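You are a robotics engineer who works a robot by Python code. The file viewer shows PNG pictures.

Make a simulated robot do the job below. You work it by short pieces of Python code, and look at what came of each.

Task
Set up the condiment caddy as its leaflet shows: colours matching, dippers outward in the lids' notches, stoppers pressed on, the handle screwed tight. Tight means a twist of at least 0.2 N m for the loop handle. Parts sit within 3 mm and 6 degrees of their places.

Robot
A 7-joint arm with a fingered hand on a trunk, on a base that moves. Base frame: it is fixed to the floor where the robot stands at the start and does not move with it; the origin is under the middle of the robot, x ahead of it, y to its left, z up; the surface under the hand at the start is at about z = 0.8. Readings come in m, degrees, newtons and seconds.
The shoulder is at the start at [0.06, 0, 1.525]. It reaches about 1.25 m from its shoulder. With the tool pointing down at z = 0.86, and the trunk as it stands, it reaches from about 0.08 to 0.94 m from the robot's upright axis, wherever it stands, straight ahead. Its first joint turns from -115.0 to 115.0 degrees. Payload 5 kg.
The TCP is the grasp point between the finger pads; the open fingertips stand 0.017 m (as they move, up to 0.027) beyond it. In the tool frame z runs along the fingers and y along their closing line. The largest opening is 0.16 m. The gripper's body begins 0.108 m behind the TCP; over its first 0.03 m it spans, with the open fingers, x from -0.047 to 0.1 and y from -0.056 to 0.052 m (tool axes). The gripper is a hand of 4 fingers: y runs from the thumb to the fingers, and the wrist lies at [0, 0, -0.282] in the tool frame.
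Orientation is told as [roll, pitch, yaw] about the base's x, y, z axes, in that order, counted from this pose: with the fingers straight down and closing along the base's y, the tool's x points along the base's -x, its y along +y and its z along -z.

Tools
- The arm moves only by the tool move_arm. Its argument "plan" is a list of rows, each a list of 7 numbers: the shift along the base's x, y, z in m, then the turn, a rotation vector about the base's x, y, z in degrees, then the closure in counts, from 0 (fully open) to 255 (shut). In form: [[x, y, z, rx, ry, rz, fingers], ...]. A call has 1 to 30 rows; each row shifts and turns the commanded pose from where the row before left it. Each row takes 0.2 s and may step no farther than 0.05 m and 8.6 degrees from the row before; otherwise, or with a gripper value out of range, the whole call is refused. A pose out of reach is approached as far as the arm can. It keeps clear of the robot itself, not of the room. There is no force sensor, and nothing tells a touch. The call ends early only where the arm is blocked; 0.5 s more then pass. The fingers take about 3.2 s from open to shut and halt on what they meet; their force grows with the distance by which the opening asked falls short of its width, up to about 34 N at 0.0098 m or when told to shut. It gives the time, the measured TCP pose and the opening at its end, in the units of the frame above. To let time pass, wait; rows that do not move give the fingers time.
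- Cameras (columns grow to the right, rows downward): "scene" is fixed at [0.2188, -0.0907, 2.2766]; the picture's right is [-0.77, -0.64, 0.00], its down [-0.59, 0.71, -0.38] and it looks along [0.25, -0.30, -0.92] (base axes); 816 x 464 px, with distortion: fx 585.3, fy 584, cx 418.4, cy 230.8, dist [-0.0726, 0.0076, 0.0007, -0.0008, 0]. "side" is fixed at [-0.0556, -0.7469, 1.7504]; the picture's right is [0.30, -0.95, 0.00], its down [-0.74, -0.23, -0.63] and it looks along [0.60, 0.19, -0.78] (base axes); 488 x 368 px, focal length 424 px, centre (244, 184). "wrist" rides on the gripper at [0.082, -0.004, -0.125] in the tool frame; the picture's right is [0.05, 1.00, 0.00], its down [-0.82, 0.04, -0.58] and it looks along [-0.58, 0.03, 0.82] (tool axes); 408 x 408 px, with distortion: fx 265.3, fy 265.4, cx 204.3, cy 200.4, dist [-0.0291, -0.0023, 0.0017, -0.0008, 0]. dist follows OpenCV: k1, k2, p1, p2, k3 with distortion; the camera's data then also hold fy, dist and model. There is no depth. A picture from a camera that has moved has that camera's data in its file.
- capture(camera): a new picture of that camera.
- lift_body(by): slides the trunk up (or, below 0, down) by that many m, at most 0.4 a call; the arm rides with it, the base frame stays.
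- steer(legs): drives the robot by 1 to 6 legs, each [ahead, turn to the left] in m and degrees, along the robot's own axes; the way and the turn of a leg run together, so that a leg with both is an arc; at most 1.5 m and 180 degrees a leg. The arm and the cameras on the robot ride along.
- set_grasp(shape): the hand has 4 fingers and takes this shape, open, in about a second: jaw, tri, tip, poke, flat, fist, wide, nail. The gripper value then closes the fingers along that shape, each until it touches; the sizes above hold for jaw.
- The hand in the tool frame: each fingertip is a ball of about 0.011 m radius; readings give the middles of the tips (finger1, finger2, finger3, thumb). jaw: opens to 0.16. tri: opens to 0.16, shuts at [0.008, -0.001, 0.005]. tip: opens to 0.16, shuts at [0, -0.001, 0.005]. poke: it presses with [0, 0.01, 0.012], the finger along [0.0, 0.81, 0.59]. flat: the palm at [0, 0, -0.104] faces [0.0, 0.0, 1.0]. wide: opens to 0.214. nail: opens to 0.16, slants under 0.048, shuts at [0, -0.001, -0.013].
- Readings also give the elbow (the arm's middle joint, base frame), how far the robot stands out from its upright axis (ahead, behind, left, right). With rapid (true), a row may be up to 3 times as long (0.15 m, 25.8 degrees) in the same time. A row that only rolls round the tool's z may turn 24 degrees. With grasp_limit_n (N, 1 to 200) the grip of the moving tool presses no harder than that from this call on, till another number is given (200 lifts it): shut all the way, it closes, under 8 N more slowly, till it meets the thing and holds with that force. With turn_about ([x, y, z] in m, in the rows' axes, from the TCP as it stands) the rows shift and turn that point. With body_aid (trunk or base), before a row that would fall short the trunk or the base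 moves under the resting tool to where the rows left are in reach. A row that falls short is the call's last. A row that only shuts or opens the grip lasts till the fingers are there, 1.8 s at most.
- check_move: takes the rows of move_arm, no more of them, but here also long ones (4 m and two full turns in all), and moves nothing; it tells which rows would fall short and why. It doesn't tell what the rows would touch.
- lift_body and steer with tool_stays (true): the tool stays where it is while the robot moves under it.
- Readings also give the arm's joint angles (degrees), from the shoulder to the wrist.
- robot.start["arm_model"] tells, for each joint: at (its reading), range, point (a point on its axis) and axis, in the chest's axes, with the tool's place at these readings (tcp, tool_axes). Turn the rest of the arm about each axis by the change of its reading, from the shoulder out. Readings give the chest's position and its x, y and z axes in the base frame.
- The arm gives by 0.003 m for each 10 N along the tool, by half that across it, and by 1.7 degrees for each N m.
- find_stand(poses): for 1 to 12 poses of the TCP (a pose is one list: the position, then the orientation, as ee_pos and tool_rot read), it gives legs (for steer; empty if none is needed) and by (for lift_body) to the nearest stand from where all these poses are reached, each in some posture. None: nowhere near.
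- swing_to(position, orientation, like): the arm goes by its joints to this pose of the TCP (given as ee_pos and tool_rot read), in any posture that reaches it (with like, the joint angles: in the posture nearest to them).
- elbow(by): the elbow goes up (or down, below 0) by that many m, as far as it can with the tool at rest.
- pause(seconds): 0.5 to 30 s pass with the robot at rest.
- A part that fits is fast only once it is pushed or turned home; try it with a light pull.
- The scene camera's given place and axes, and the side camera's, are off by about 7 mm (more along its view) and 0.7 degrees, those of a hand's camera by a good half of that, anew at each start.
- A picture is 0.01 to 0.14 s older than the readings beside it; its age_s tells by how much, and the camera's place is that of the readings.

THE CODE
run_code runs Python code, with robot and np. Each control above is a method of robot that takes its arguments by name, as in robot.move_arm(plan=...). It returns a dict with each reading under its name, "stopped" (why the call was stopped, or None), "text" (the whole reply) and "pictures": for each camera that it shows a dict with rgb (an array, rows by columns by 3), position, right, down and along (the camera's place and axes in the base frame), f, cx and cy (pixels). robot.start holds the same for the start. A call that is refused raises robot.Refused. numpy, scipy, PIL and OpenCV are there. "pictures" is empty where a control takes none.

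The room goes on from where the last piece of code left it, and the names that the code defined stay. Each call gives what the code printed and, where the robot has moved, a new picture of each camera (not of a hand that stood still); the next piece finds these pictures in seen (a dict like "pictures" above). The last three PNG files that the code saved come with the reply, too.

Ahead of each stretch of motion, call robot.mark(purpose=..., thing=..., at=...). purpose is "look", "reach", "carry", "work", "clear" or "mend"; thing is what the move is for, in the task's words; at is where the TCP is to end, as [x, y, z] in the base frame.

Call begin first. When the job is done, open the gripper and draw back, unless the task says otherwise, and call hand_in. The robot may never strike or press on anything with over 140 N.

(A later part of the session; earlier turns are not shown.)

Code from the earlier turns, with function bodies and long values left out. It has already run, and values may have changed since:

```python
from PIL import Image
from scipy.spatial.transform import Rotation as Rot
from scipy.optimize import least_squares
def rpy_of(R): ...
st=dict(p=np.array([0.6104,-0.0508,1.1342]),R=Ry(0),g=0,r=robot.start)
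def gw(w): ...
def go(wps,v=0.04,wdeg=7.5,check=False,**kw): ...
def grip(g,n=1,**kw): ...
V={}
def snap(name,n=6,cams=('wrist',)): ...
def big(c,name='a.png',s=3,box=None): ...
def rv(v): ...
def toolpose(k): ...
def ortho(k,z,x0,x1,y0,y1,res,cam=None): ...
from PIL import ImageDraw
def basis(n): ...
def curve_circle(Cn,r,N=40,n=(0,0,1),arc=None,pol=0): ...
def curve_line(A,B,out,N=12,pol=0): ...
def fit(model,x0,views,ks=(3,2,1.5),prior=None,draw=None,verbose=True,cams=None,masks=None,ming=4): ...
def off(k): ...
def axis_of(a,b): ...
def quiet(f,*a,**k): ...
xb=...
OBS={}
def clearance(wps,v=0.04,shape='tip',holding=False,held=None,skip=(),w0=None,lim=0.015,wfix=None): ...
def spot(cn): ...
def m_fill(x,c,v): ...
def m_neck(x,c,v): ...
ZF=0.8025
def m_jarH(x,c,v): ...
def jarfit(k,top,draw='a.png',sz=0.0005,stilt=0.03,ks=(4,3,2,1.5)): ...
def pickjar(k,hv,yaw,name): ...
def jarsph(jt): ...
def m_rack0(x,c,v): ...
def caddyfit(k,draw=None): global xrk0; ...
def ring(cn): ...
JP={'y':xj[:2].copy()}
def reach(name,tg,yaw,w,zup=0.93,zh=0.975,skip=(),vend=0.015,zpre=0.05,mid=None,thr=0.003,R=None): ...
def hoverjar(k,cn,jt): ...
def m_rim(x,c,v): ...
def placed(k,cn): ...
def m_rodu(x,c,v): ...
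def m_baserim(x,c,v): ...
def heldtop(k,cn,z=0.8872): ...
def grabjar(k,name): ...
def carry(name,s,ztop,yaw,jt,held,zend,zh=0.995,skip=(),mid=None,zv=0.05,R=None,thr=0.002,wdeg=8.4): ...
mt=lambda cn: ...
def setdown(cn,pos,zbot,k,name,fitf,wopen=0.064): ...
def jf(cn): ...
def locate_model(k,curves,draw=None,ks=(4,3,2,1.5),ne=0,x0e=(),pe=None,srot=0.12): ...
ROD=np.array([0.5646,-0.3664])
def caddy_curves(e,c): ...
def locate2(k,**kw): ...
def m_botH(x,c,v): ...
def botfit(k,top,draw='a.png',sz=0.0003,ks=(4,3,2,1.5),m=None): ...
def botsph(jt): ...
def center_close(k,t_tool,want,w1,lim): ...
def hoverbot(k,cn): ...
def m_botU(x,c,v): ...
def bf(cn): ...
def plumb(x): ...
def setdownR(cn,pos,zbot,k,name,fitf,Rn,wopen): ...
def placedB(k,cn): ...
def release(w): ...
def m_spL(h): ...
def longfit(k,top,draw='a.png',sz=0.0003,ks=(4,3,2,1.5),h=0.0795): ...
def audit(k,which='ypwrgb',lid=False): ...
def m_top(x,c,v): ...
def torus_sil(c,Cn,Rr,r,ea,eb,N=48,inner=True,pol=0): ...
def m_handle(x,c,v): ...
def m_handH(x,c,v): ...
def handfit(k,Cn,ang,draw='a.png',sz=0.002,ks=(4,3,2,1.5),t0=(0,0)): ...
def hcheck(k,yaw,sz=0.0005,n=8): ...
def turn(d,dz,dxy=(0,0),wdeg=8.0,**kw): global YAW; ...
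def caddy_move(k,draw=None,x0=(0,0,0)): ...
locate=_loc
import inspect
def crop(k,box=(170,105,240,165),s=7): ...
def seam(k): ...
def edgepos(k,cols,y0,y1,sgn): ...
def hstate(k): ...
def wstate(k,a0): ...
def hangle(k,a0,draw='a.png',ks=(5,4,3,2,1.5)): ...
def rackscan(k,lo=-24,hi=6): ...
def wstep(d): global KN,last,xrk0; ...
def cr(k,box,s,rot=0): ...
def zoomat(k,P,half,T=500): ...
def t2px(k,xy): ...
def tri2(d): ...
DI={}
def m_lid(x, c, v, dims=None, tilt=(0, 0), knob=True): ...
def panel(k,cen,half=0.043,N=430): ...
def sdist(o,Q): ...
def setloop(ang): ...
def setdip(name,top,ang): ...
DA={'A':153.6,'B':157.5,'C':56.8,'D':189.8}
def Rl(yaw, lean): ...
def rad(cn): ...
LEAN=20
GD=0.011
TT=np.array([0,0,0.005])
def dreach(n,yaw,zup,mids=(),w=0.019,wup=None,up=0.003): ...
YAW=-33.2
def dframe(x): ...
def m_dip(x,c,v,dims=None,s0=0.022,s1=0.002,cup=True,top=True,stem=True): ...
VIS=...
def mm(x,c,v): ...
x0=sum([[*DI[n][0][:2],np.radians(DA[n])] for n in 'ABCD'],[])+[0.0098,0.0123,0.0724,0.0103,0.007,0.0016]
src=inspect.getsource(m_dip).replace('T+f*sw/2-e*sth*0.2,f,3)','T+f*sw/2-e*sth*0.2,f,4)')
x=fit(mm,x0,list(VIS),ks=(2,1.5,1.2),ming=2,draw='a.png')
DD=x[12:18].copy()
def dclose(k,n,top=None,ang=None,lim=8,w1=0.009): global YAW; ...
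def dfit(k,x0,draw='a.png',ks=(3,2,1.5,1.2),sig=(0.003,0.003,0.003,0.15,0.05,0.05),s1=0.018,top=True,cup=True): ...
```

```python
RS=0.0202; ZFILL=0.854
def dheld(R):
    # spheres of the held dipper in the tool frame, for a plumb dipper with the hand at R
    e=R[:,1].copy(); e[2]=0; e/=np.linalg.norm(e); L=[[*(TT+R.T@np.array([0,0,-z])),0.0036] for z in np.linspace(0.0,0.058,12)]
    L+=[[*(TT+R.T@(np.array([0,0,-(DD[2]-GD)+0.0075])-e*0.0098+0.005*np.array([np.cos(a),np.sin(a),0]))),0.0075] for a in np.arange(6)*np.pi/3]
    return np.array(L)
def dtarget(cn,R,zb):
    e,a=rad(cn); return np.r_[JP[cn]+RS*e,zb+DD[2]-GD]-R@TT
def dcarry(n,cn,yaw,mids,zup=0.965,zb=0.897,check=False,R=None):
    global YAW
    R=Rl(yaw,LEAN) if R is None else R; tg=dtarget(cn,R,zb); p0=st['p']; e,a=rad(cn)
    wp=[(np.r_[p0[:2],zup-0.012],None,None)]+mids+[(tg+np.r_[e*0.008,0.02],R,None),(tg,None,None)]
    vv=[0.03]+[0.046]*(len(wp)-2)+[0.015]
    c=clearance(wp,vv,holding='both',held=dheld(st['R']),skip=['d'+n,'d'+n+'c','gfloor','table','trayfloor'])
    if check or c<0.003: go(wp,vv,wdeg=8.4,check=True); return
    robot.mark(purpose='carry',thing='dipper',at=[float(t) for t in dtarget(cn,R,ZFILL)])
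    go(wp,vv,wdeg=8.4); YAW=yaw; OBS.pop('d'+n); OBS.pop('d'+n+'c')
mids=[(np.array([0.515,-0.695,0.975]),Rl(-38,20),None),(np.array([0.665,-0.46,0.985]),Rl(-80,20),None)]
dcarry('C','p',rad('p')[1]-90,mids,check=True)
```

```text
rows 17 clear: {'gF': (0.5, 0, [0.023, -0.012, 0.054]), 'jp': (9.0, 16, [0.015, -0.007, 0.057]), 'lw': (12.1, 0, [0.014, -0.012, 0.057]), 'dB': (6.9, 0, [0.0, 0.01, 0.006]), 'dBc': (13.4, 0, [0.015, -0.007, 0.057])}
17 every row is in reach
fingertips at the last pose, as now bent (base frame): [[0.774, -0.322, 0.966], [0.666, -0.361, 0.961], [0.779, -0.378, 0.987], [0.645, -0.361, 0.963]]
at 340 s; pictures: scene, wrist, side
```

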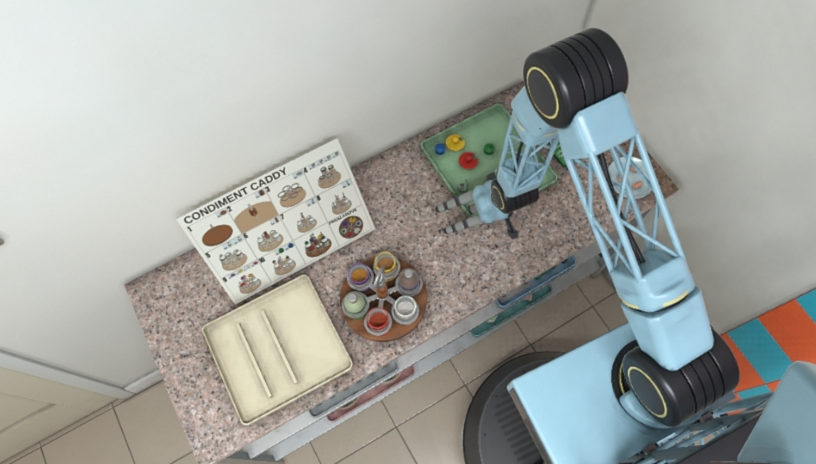

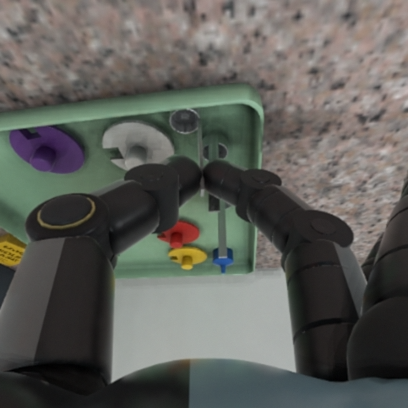

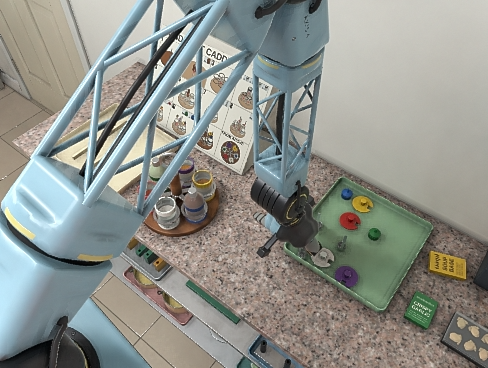

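```python
def dcarry(n,cn,yaw,mids,zup=0.965,zb=0.897,check=False,R=None,drift=(0,0),skip=()):
    global YAW
    R=Rl(yaw,LEAN) if R is None else R; tg=dtarget(cn,R,zb); p0=st['p']; e,a=rad(cn)
    wp=[(np.r_[p0[:2]+drift,zup-0.012],None,None)]+mids+[(tg+np.r_[e*0.008,0.02],R,None),(tg,None,None)]
    vv=[0.03]+[0.046]*(len(wp)-2)+[0.015]
    c=clearance(wp,vv,holding='both',held=dheld(st['R']),skip=['d'+n,'d'+n+'c','gfloor','table','trayfloor']+list(skip))
    if check or c<0.003: go(wp,vv,wdeg=8.4,check=True); return False
    robot.mark(purpose='carry',thing='dipper',at=[float(t) for t in dtarget(cn,R,ZFILL)])
    go(wp,vv,wdeg=8.4); YAW=yaw; OBS.pop('d'+n); OBS.pop('d'+n+'c'); return True
def dhand(k,t0=None,draw='a.png',ks=(4,3,2,1.5,1.2),side=None,gd=GD):
    # dipper in the pinch: the stem passes through the pinch point
    p,R=toolpose(k); ty=np.degrees(np.arctan2(R[1,1],R[0,1])); pin=p+R@np.array([0,-0.0003,0.0045])
    def par(q):
        x=np.array([0,0,0,q[0],q[1],q[2]]); n,e,t=dframe(x); x[:3]=pin+n*q[3]+e*q[4]+t*q[5]; return x
    q0=np.array([np.radians(ty),0,0,gd,0,0]) if t0 is None else np.array(t0)
    q=fit(lambda q,c,v:m_dip(par(q),c,v,s1=0.02),q0,[k]+([side] if side else []),ks=ks,ming=2,draw=draw,prior=lambda q:[(q[0]-np.radians(ty))/0.05,q[1]/0.1,q[2]/0.1,(q[3]-gd)/0.0003,q[4]/0.0003,q[5]/0.0002],verbose=False)
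    x=par(q); n,e,t=dframe(x); B=x[:3]-n*DD[2]-e*DD[3]; er=R[:,1]*[1,1,0]; er/=np.linalg.norm(er); tr=np.cross([0,0,1],er)
    print('  bearing-hand %.1f'%((np.degrees(q[0])-ty+180)%360-180),'top leans out %.1f, ccw %.1f'%(np.degrees(n@er),np.degrees(n@tr)),'gd,e,t',(q[3:]*1000).round(1),'top',x[:3].round(4),'cup',B.round(4))
    return x,q,B
if dcarry('C','p',rad('p')[1]-90,mids,drift=(0.001,-0.003),skip=['gF']):
    snap('w163',n=8,cams=('wrist','side')); locate2('w163'); big(V['w163'],'b.png',6,(120,60,290,230))
    xd,qd,Bd=dhand('w163')
```

```text
rows 17 clear: {'jp': (9.0, 16, [0.015, -0.007, 0.057]), 'lw': (11.8, 0, [0.014, -0.012, 0.057]), 'dB': (6.6, 0, [0.0, 0.01, 0.006]), 'dBc': (13.3, 0, [0.015, -0.007, 0.057])}
t 344.5 stop None pos [0.6559, -0.3581, 0.9665] rot [0.1, -20.0, -87.5] w 0.0003 | cmd [ 0.6568 -0.3596  0.9634] [  0.  -20.  -87.5]
  tips [[0.0296, 0.106, -0.0006], [0.0002, 0.008, 0.0063], [-0.0307, 0.0945, 0.0041], [0.0, -0.0119, 0.0031]] J [-75.8, 63.2, -46.4, 96.7, 33.1, 42.1, -8.5] elb [0.3118, -0.1438, 1.52]
w163 n 148 mad mm 0.1 d [-0.3  0.2 -0.6] [ 0.04 -0.02  0.05] sd [0.14 0.07 0.23] | true-cmd [-1.4  1.5  2.2] [ 0.08 -0.02 -0.05]
  bearing-hand -2.0 top leans out 6.5, ccw 0.0 gd,e,t [10.5 -0.   0.3] top [ 0.6563 -0.3592  0.9718] cup [ 0.6386 -0.3597  0.9007]
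at 345 s; pictures: scene, wrist, side, b.png, a.png
```

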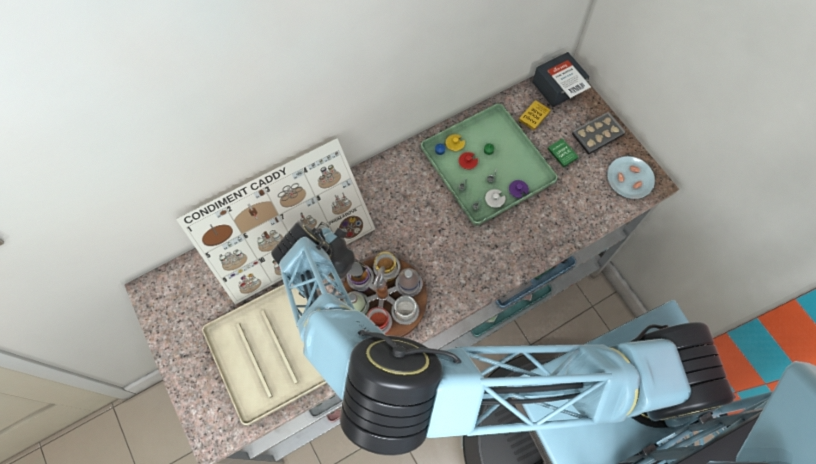

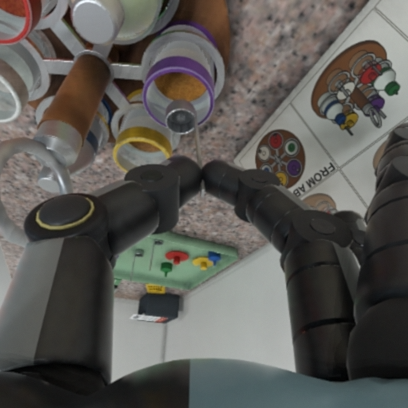

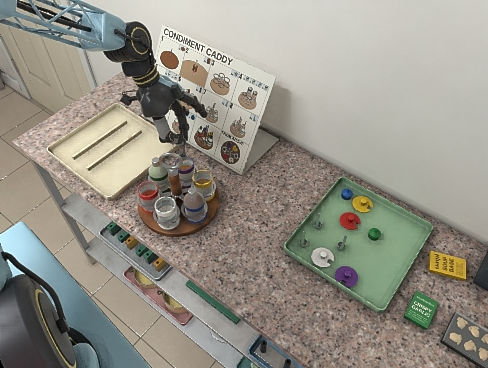

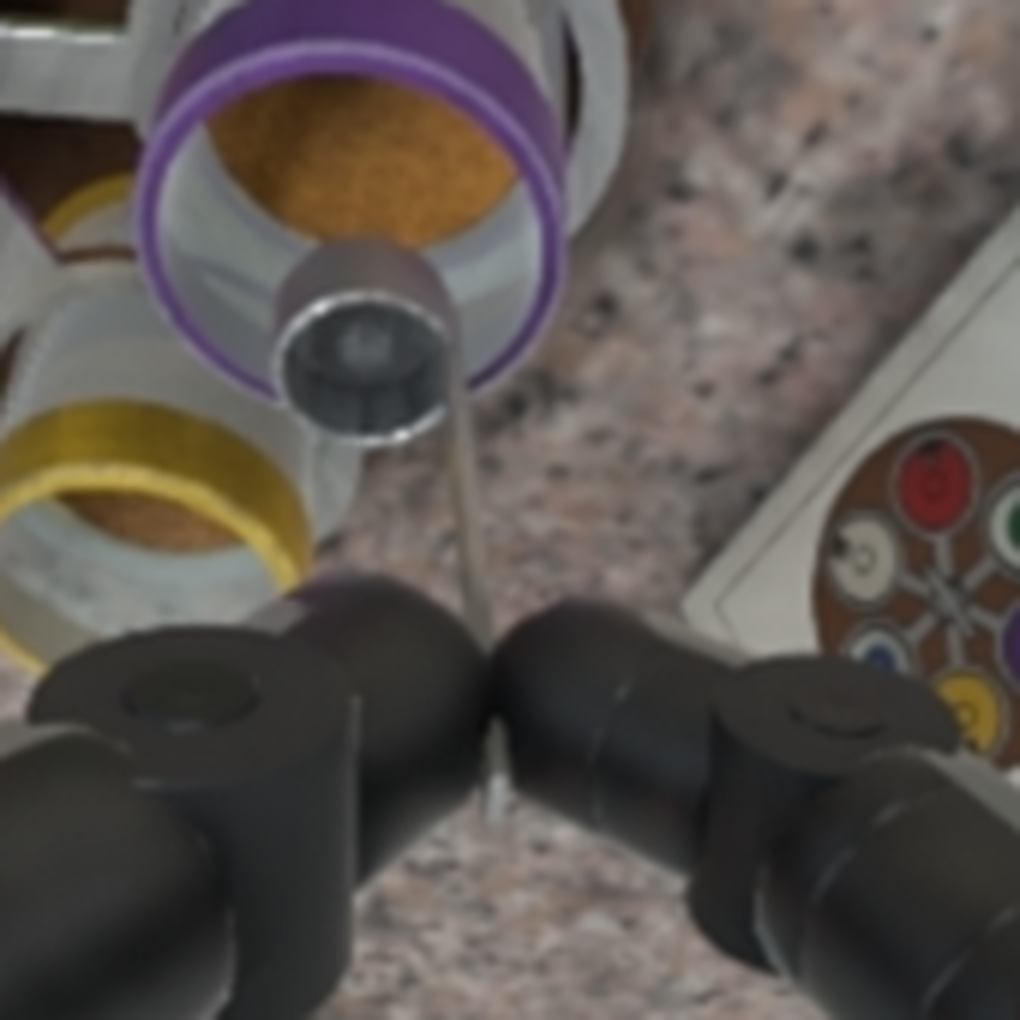

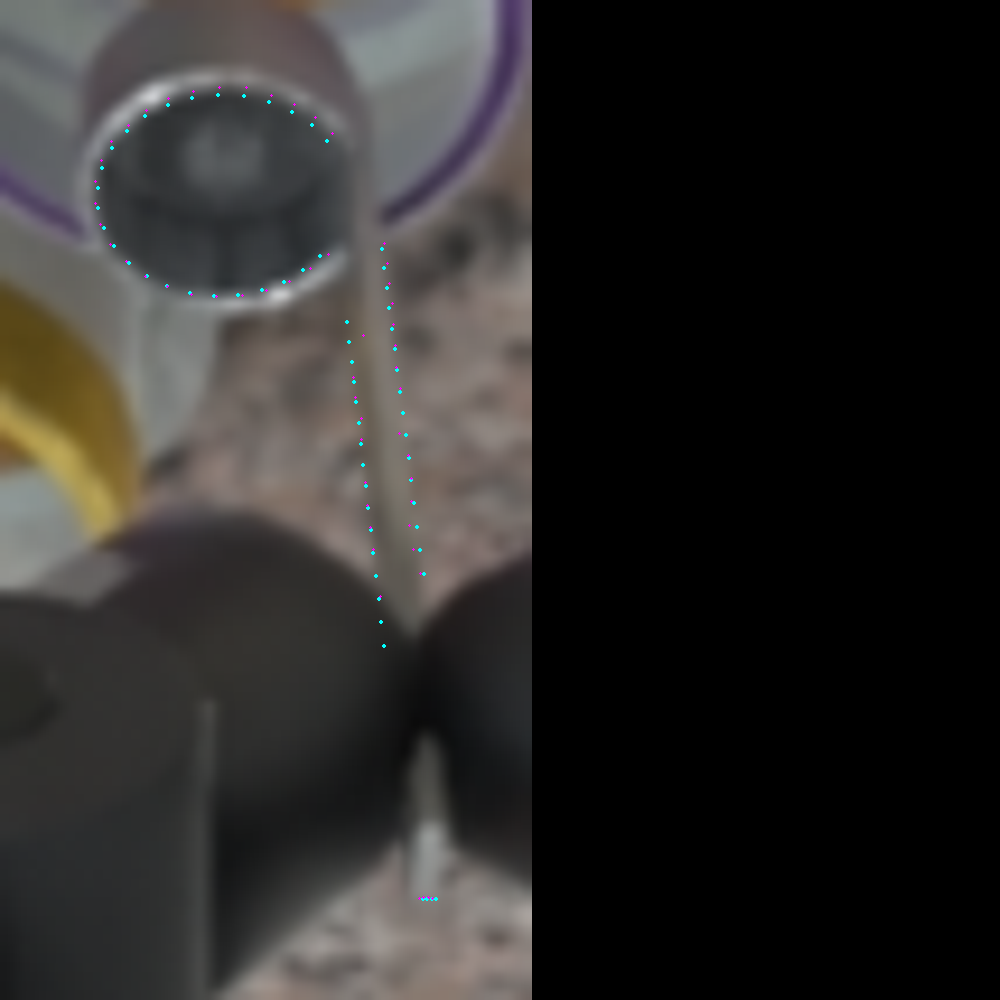

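```python
def jarfit(k,cn,draw=None):
    x=quiet(fit,lambda x,c,v:m_rim([x[0],x[1],0.8872],c,v),JP[cn],[k],ks=(2.5,2,1.5),ming=2,draw=draw); print('  jar',cn,'seen-known',((x-JP[cn])*1000).round(1),'to spot',((x-spot(cn))*1000).round(1)); return x
def dcorr(k,x,cn,jar,zb,inward=0.0,gain=1.0):
    # command pose that sets the dipper plumb, stem outward, cup's foot at height zb
    p,R=toolpose(k); n,e,t=dframe(x); er,a=rad(cn); er=np.r_[er,0]
    Q=np.stack([er,np.cross([0,0,1],er),[0,0,1]],1)@np.stack([e,t,n],1).T; Q=rv(Rot.from_matrix(Q).as_rotvec()*gain)
    top=np.r_[jar+(RS-inward)*er[:2],zb+DD[2]]
    p2=top+Q@(p-x[:3]); return V[k]['cp']+p2-p,Q@V[k]['cR']
jar=jarfit('w163','p')
p2,R2=dcorr('w163',xd,'p',jar,ZFILL+0.004,inward=0.001)
p1,_=dcorr('w163',xd,'p',jar,0.888,inward=0.003)
wp=[(p1,R2,None),(p2,None,None)]; print(p1,p2,rpy_of(R2))
if clearance(wp,[0.008,0.012],holding='both')>0.004:
    go(wp,[0.008,0.012],wdeg=4)
    snap('w164',n=8); locate2('w164'); big(V['w164'],'b.png',6,(120,60,290,230))
    xd,qd,Bd=dhand('w164'); jar=jarfit('w164','p')
```

```text
jar p seen-known [0.3 0.2] to spot [-0.7  1.1]
[ 0.6554 -0.3616  0.9522] [ 0.6574 -0.3615  0.9222] [  6.9404 -19.8443 -87.8459]
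rows 6 clear: {'loop': (14.0, 1, [0.0, -0.05, -0.056])}
t 346.4 stop None pos [0.6563, -0.3615, 0.9266] rot [6.9, -19.8, -87.9] w 0.0003 | cmd [ 0.6574 -0.3615  0.9222] [  6.9 -19.8 -87.8]
  tips [[0.0296, 0.106, -0.0006], [0.0002, 0.008, 0.0063], [-0.0307, 0.0945, 0.0041], [0.0, -0.0119, 0.0031]] J [-75.8, 64.5, -43.4, 101.0, 37.5, 29.6, -10.9] elb [0.3102, -0.1408, 1.5105]
w164 n 160 mad mm 0.07 d [-0.3 -0.2 -0.4] [ 0.08 -0.17 -0.02] sd [0.13 0.09 0.21] | true-cmd [-0.9  0.1  3.2] [ 0.05 -0.04 -0.12]
  bearing-hand -5.6 top leans out 0.8, ccw 0.2 gd,e,t [10.9 -0.3  0.1] top [ 0.6567 -0.3627  0.9321] cup [ 0.6462 -0.3629  0.8595]
  jar p seen-known [0.1 0.6] to spot [-1.   1.5]
at 346 s; pictures: scene, wrist, side, b.png, a.png
```

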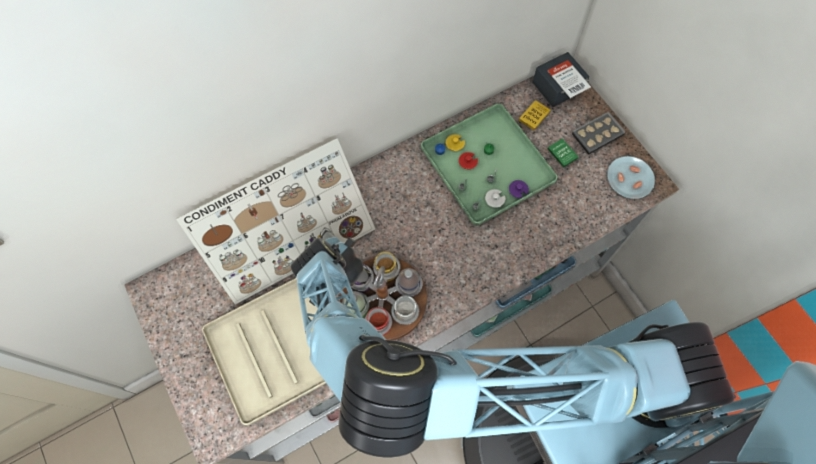

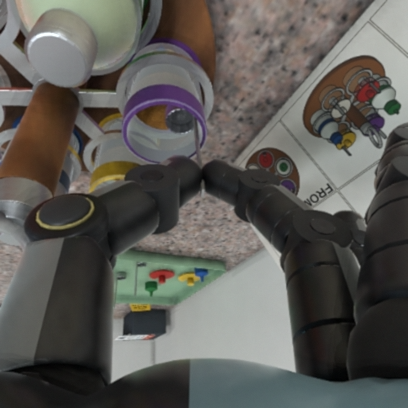

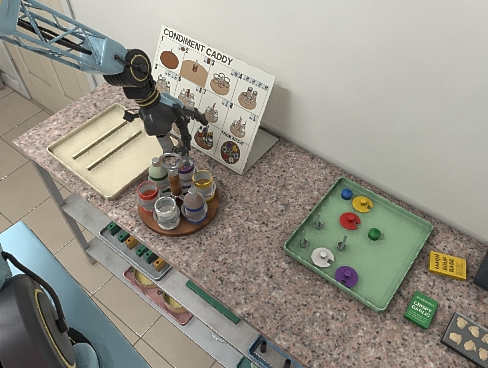

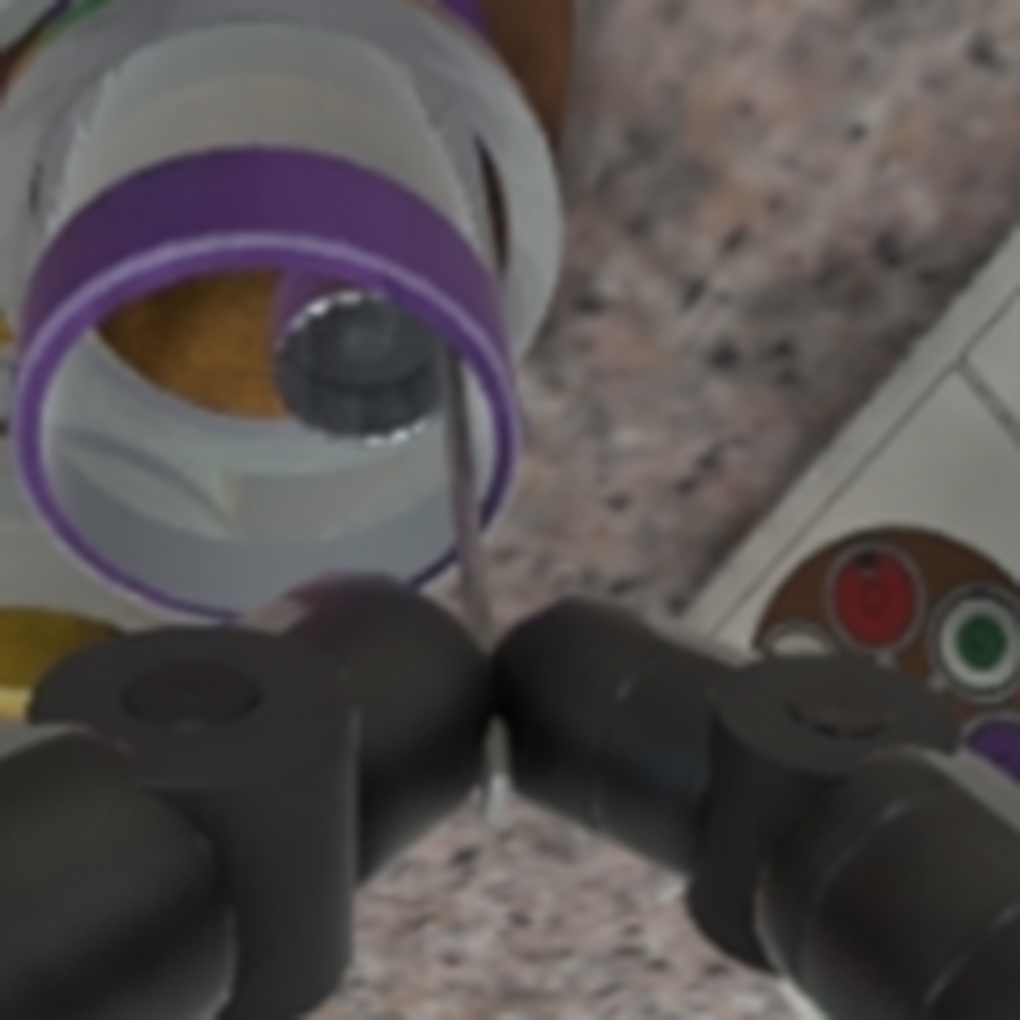

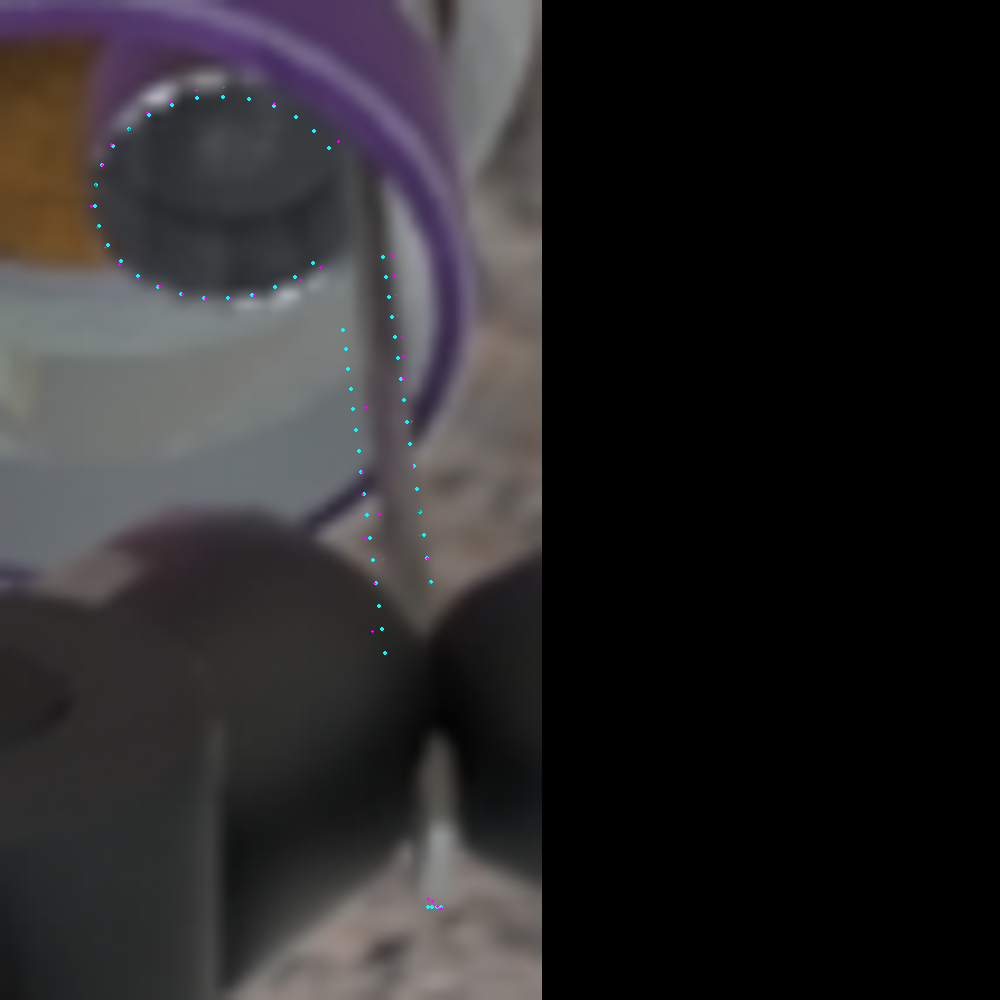

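```python
def tohand(k,x):
    p,R=toolpose(k); n,e,t=dframe(x); return R.T@(x[:3]-p),R.T@n,R.T@e
def fromhand(k,h):
    p,R=toolpose(k); n=R@h[1]; e=R@h[2]; 
    s=least_squares(lambda u:axis_of(u[0],u[1])-n,[0,0]).x; a_,b_,_=basis(axis_of(*s))
    return np.r_[p+R@h[0],np.arctan2(e@b_,e@a_),s]
def drep(x,cn,jar):
    n,e,t=dframe(x); er,a=rad(cn); tr=np.array([-er[1],er[0]]); B=x[:3]-n*DD[2]-e*DD[3]; S=x[:3]-n*(x[2]-0.889)/n[2]
    print('  dipper',cn,'bearing err %.1f'%((np.degrees(x[3])-a+180)%360-180),'lean out %.1f ccw %.1f'%(np.degrees(n[:2]@er),np.degrees(n[:2]@tr)),'stem r,t %.1f %.1f'%((S[:2]-jar)@er*1000,(S[:2]-jar)@tr*1000),'cup r,t %.1f %.1f'%((B[:2]-jar)@er*1000,(B[:2]-jar)@tr*1000),'foot z %.4f'%B[2])
xd3,_,_=quiet(dhand,'w163',draw=None); HD=tohand('w163',xd3)
xd=fromhand('w164',HD); jar=(jar+JP['p'])/2; drep(xd,'p',jar)
p2,R2=dcorr('w164',xd,'p',jar,ZFILL)
go([(p2,R2,None)],v=0.003)
snap('w165',n=8); locate2('w165'); drep(fromhand('w165',HD),'p',jar); xd,qd,Bd=dhand('w165'); drep(xd,'p',jar)
Image.fromarray(np.hstack([crop(k,(150,90,230,210),8) for k in ('w164','w165')])).save('b.png')
```

```text
dipper p bearing err -0.1 lean out -0.0 ccw 0.0 stem r,t 20.0 -1.6 cup r,t 10.6 -1.6 foot z 0.8590
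t 347.4 stop None pos [0.6574, -0.361, 0.9202] rot [6.9, -19.8, -87.9] w 0.0003 | cmd [ 0.6575 -0.3599  0.9172] [  6.9 -19.8 -87.8]
  tips [[0.0296, 0.106, -0.0006], [0.0002, 0.008, 0.0063], [-0.0307, 0.0945, 0.0041], [0.0, -0.0119, 0.0031]] J [-75.8, 65.0, -43.1, 100.6, 37.6, 29.5, -10.6] elb [0.3133, -0.1393, 1.5055]
w165 n 160 mad mm 0.08 d [ 0.1 -0.4  0.9] [ 0.09 -0.09  0.  ] sd [0.13 0.1  0.21] | true-cmd [-0.5  1.1  2.8] [ 0.07 -0.05 -0.2 ]
  dipper p bearing err -0.1 lean out -0.0 ccw -0.0 stem r,t 20.6 1.0 cup r,t 11.1 1.0 foot z 0.8536
  bearing-hand 1.3 top leans out -0.6, ccw -0.3 gd,e,t [10.3 -0.3  0.2] top [ 0.6569 -0.3602  0.926 ] cup [ 0.6482 -0.3608  0.8533]
  dipper p bearing err 3.2 lean out -0.6 ccw -0.3 stem r,t 20.6 0.9 cup r,t 11.5 0.6 foot z 0.8533
at 347 s; pictures: scene, wrist, side, a.png, b.png
```

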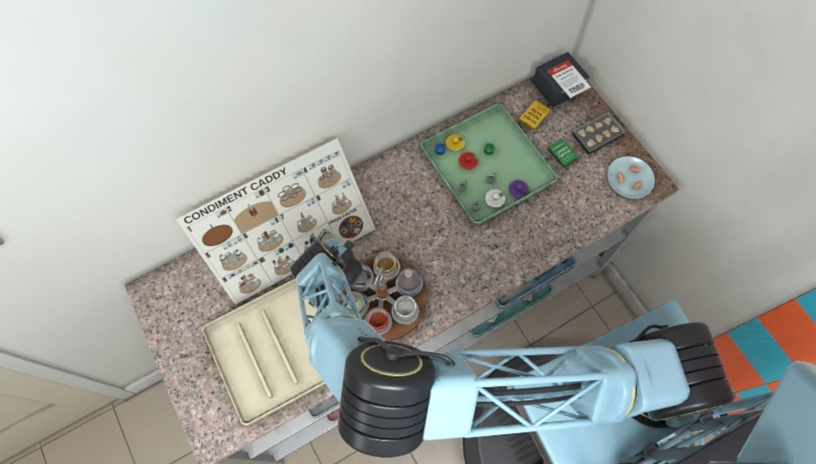

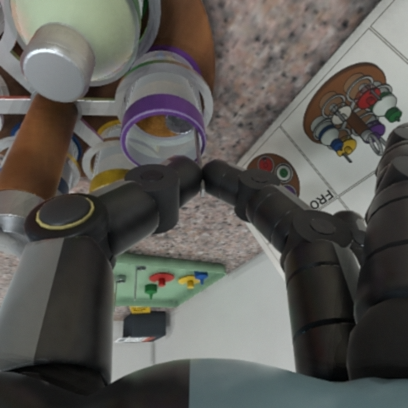

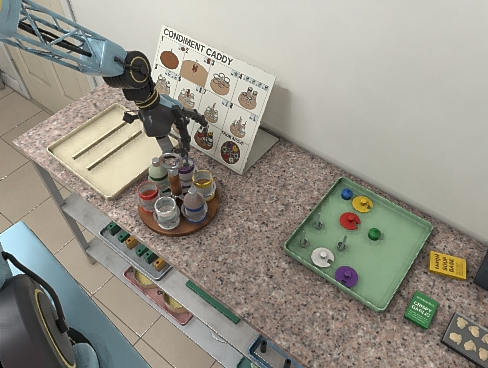

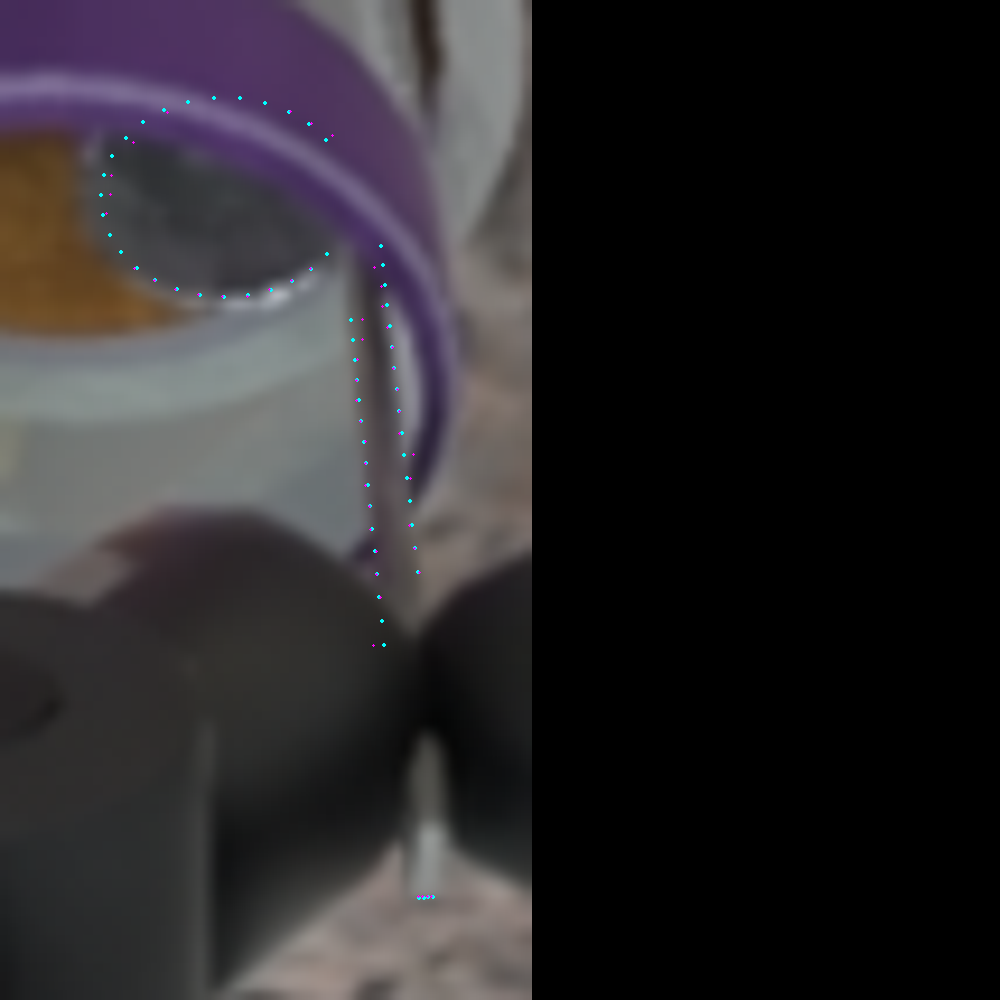

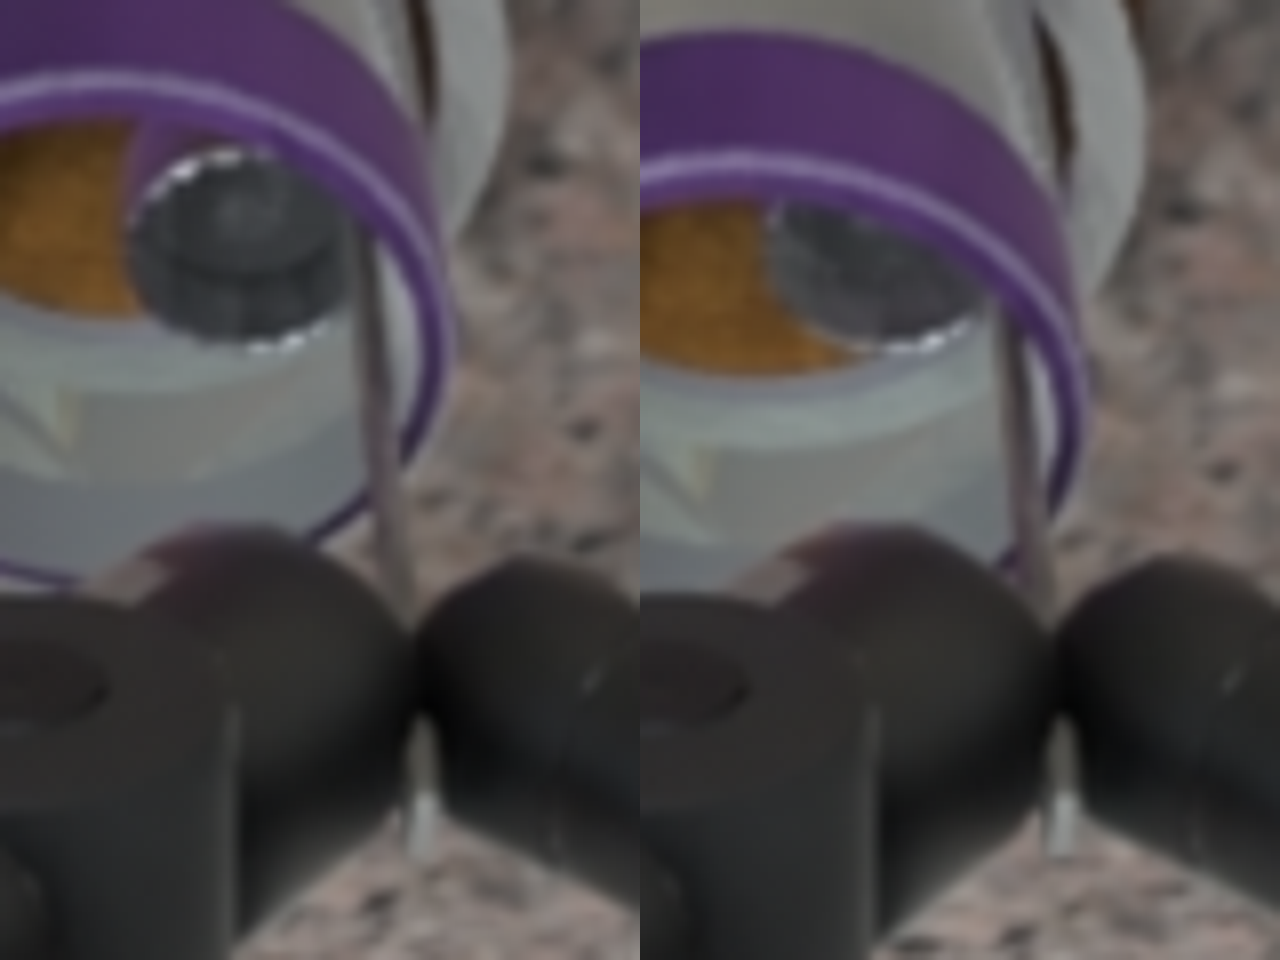

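```python
robot.mark(purpose='clear',thing='dipper',at=[float(t) for t in st['p']])
go([(st['p']+[-0.0002,-0.0007,-0.0005],None,None)],grasp_limit_n=2)
grip(gw(0.015))
def dstand(k,cn,x0=None,draw='a.png',cup=False,ks=(3,2,1.5,1.2),ztop=None):
    er,a=rad(cn); zt=ZFILL+DD[2] if ztop is None else ztop
    q0=[*(JP[cn]+RS*er),zt,np.radians(a)] if x0 is None else list(x0[:4])
    kk=k if isinstance(k,list) else [k]
    q=quiet(fit,lambda q,c,v:m_dip([*q,0,0],c,v,s0=0.036 if not cup else 0.024,cup=cup),q0,kk,ks=ks,ming=2,draw=draw,prior=lambda q:[(q[2]-zt)/0.0003,(q[3]-np.radians(a))/0.05,(q[0]-q0[0])/0.003,(q[1]-q0[1])/0.003])
    x=np.r_[q,0,0]; drep(x,cn,JP[cn]); return x
JP['p']=jar
snap('w166',n=8,cams=('wrist','side')); locate2('w166'); xs=dstand('w166','p')
Image.fromarray(np.hstack([crop(k,(150,90,230,210),8) for k in ('w165','w166')])).save('b.png')
```

```text
t 348.1 stop None pos [0.6575, -0.361, 0.9203] rot [6.9, -19.8, -87.9] w 0.0003 | cmd [ 0.6573 -0.3606  0.9167] [  6.9 -19.8 -87.8]
  tips [[0.0299, 0.1081, -0.0007], [0.0002, 0.0092, 0.0064], [-0.0306, 0.0994, 0.0023], [0.001, -0.0121, 0.0034]] J [-75.8, 65.0, -43.1, 100.6, 37.6, 29.5, -10.6] elb [0.3133, -0.1393, 1.5055]
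t 349.7 stop None pos [0.6575, -0.361, 0.9203] rot [6.9, -19.8, -87.9] w 0.0146 | cmd [ 0.6573 -0.3606  0.9167] [  6.9 -19.8 -87.8]
  tips [[0.03, 0.1228, -0.0139], [-0.0002, 0.0182, 0.0063], [-0.0307, 0.1256, -0.0152], [-0.0005, -0.0202, 0.0038]] J [-75.8, 65.0, -43.1, 100.6, 37.6, 29.5, -10.6] elb [0.3133, -0.1393, 1.5055]
w166 n 160 mad mm 0.07 d [ 0.1 -0.4  0.8] [ 0.08 -0.11  0.  ] sd [0.12 0.09 0.18] | true-cmd [-0.2  1.8  3.3] [ 0.07 -0.08 -0.18]
  dipper p bearing err -1.1 lean out 0.0 ccw 0.0 stem r,t 20.8 2.0 cup r,t 11.3 2.1 foot z 0.8540
at 350 s; pictures: scene, wrist, side, a.png, b.png
```

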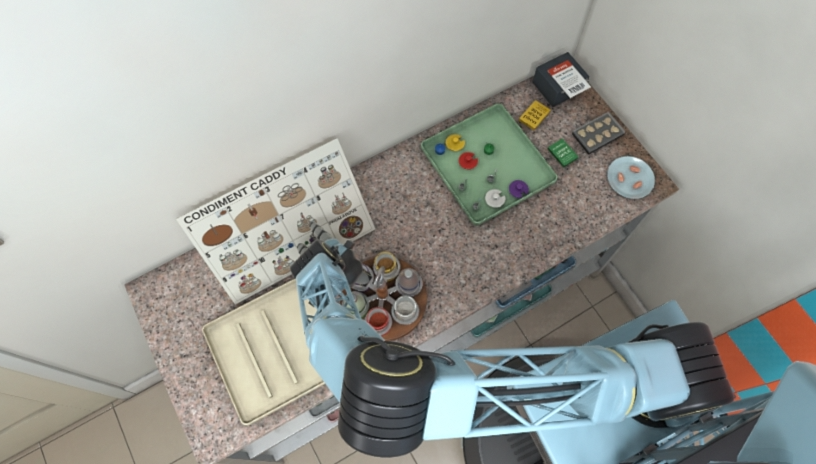

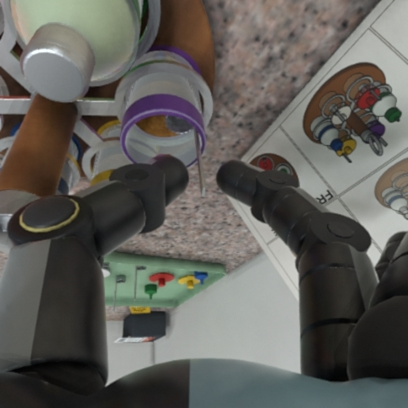

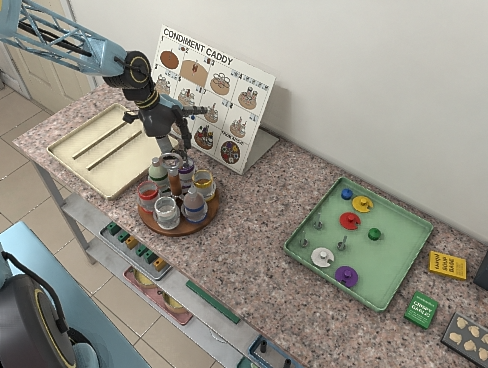

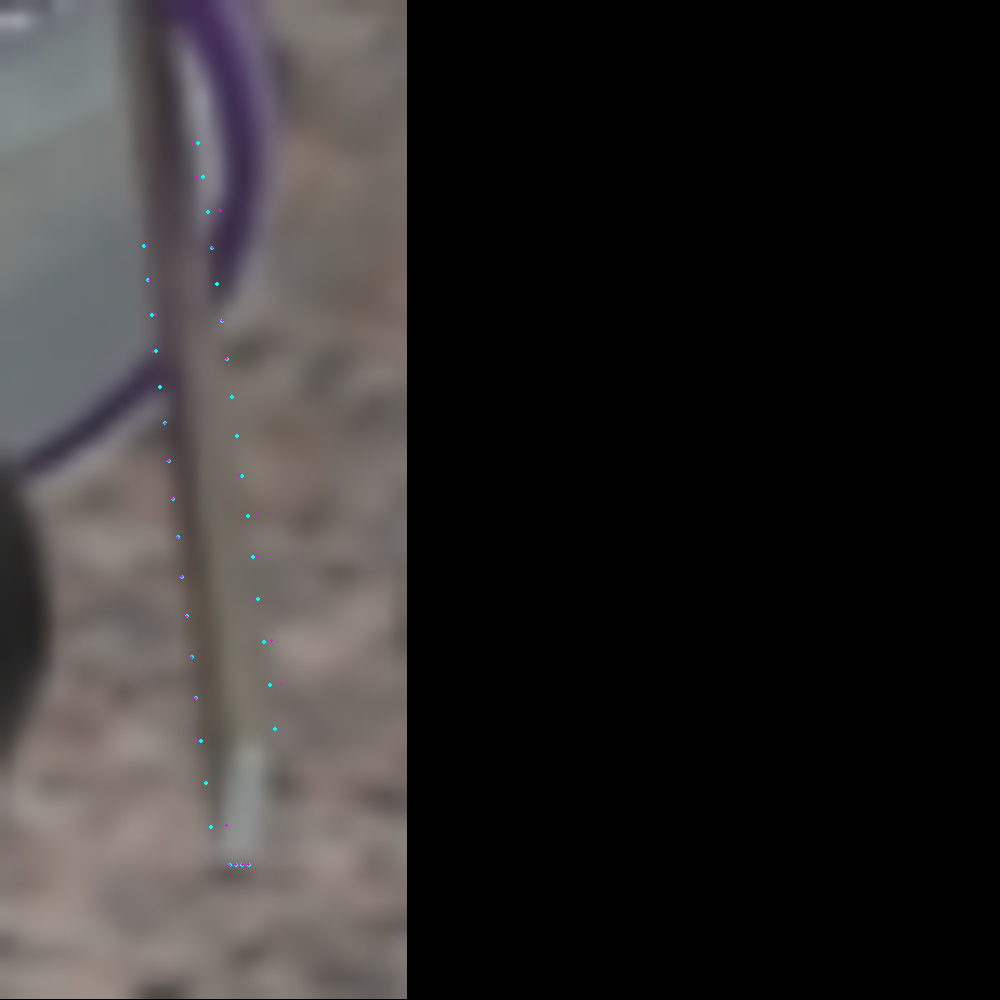

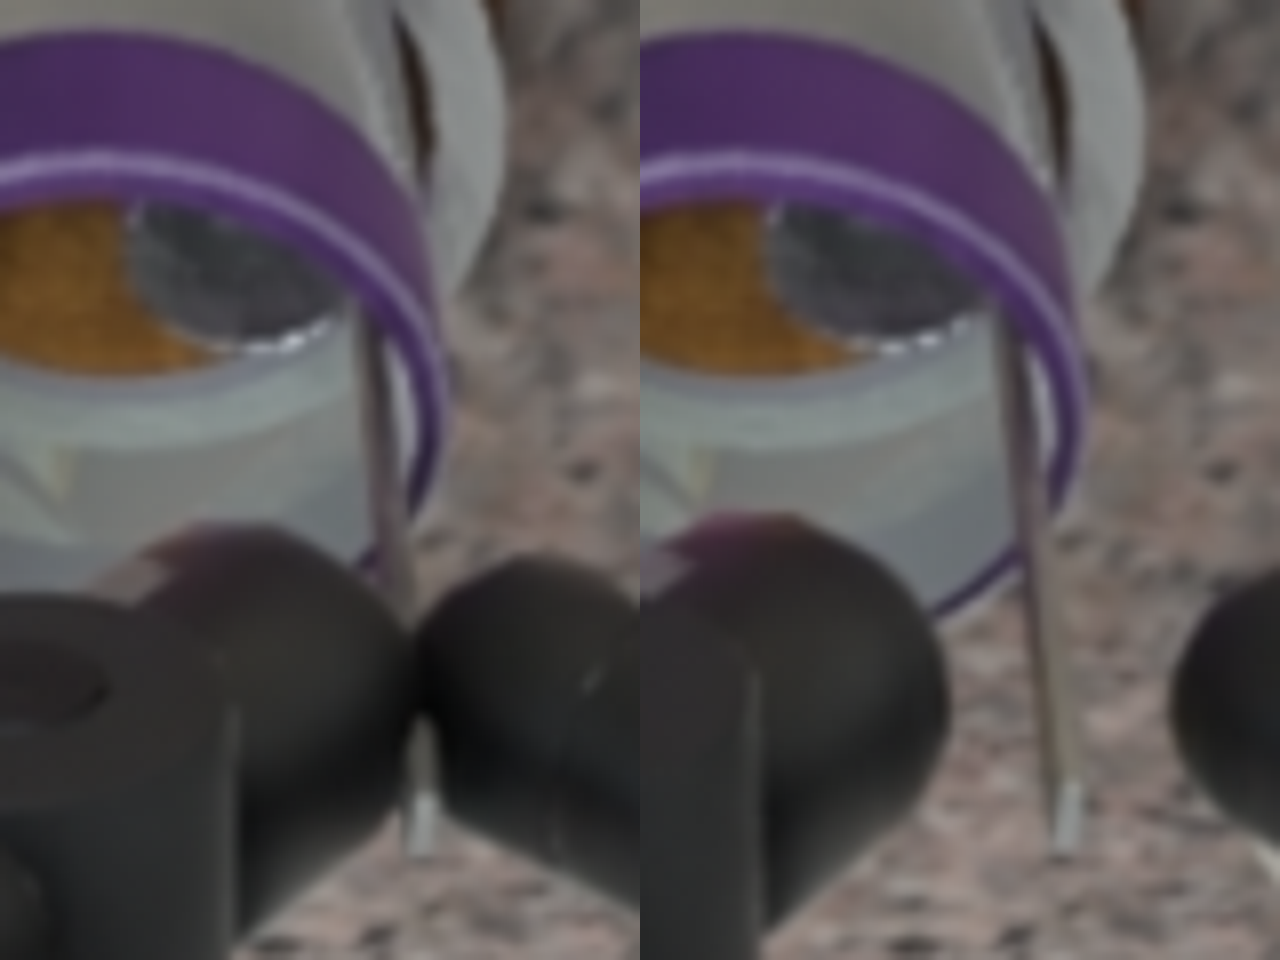

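```python
def oimg(k,z=0.8174,h=0.115,res=0.0003):
    im,G=ortho(k,z,ROD[0]-h,ROD[0]+h,ROD[1]-h,ROD[1]+h,res); return im,G
def drawspots(im,G,x):
    I=Image.fromarray(np.clip(im*1.3,0,255).astype(np.uint8)); d=ImageDraw.Draw(I); res=abs(G[1,0,0]-G[0,0,0])
    for i in range(6):
        c=x[:2]+0.073*np.array([np.cos(x[4]+i*np.pi/3),np.sin(x[4]+i*np.pi/3)])
        for a in np.linspace(0,2*np.pi,40,endpoint=False):
            q=c+x[5]*np.array([np.cos(a),np.sin(a)]); u=(G[0,0,1]-q[1])/res; v=(G[0,0,0]-q[0])/res; d.point([(u,v),(u+1,v),(u,v+1),(u+1,v+1)],fill=(0,255,255))
    return np.array(I)
Image.fromarray(np.vstack([np.hstack([drawspots(*oimg(k),xb) for k in g]) for g in [('w112','w160'),('w163','w166')]])).save('a.png')
Image.fromarray(zoomat('w166_side',[0.657,-0.36,0.92],20,800)).save('b.png')
```

```text
at 350 s; pictures: a.png, b.png
```

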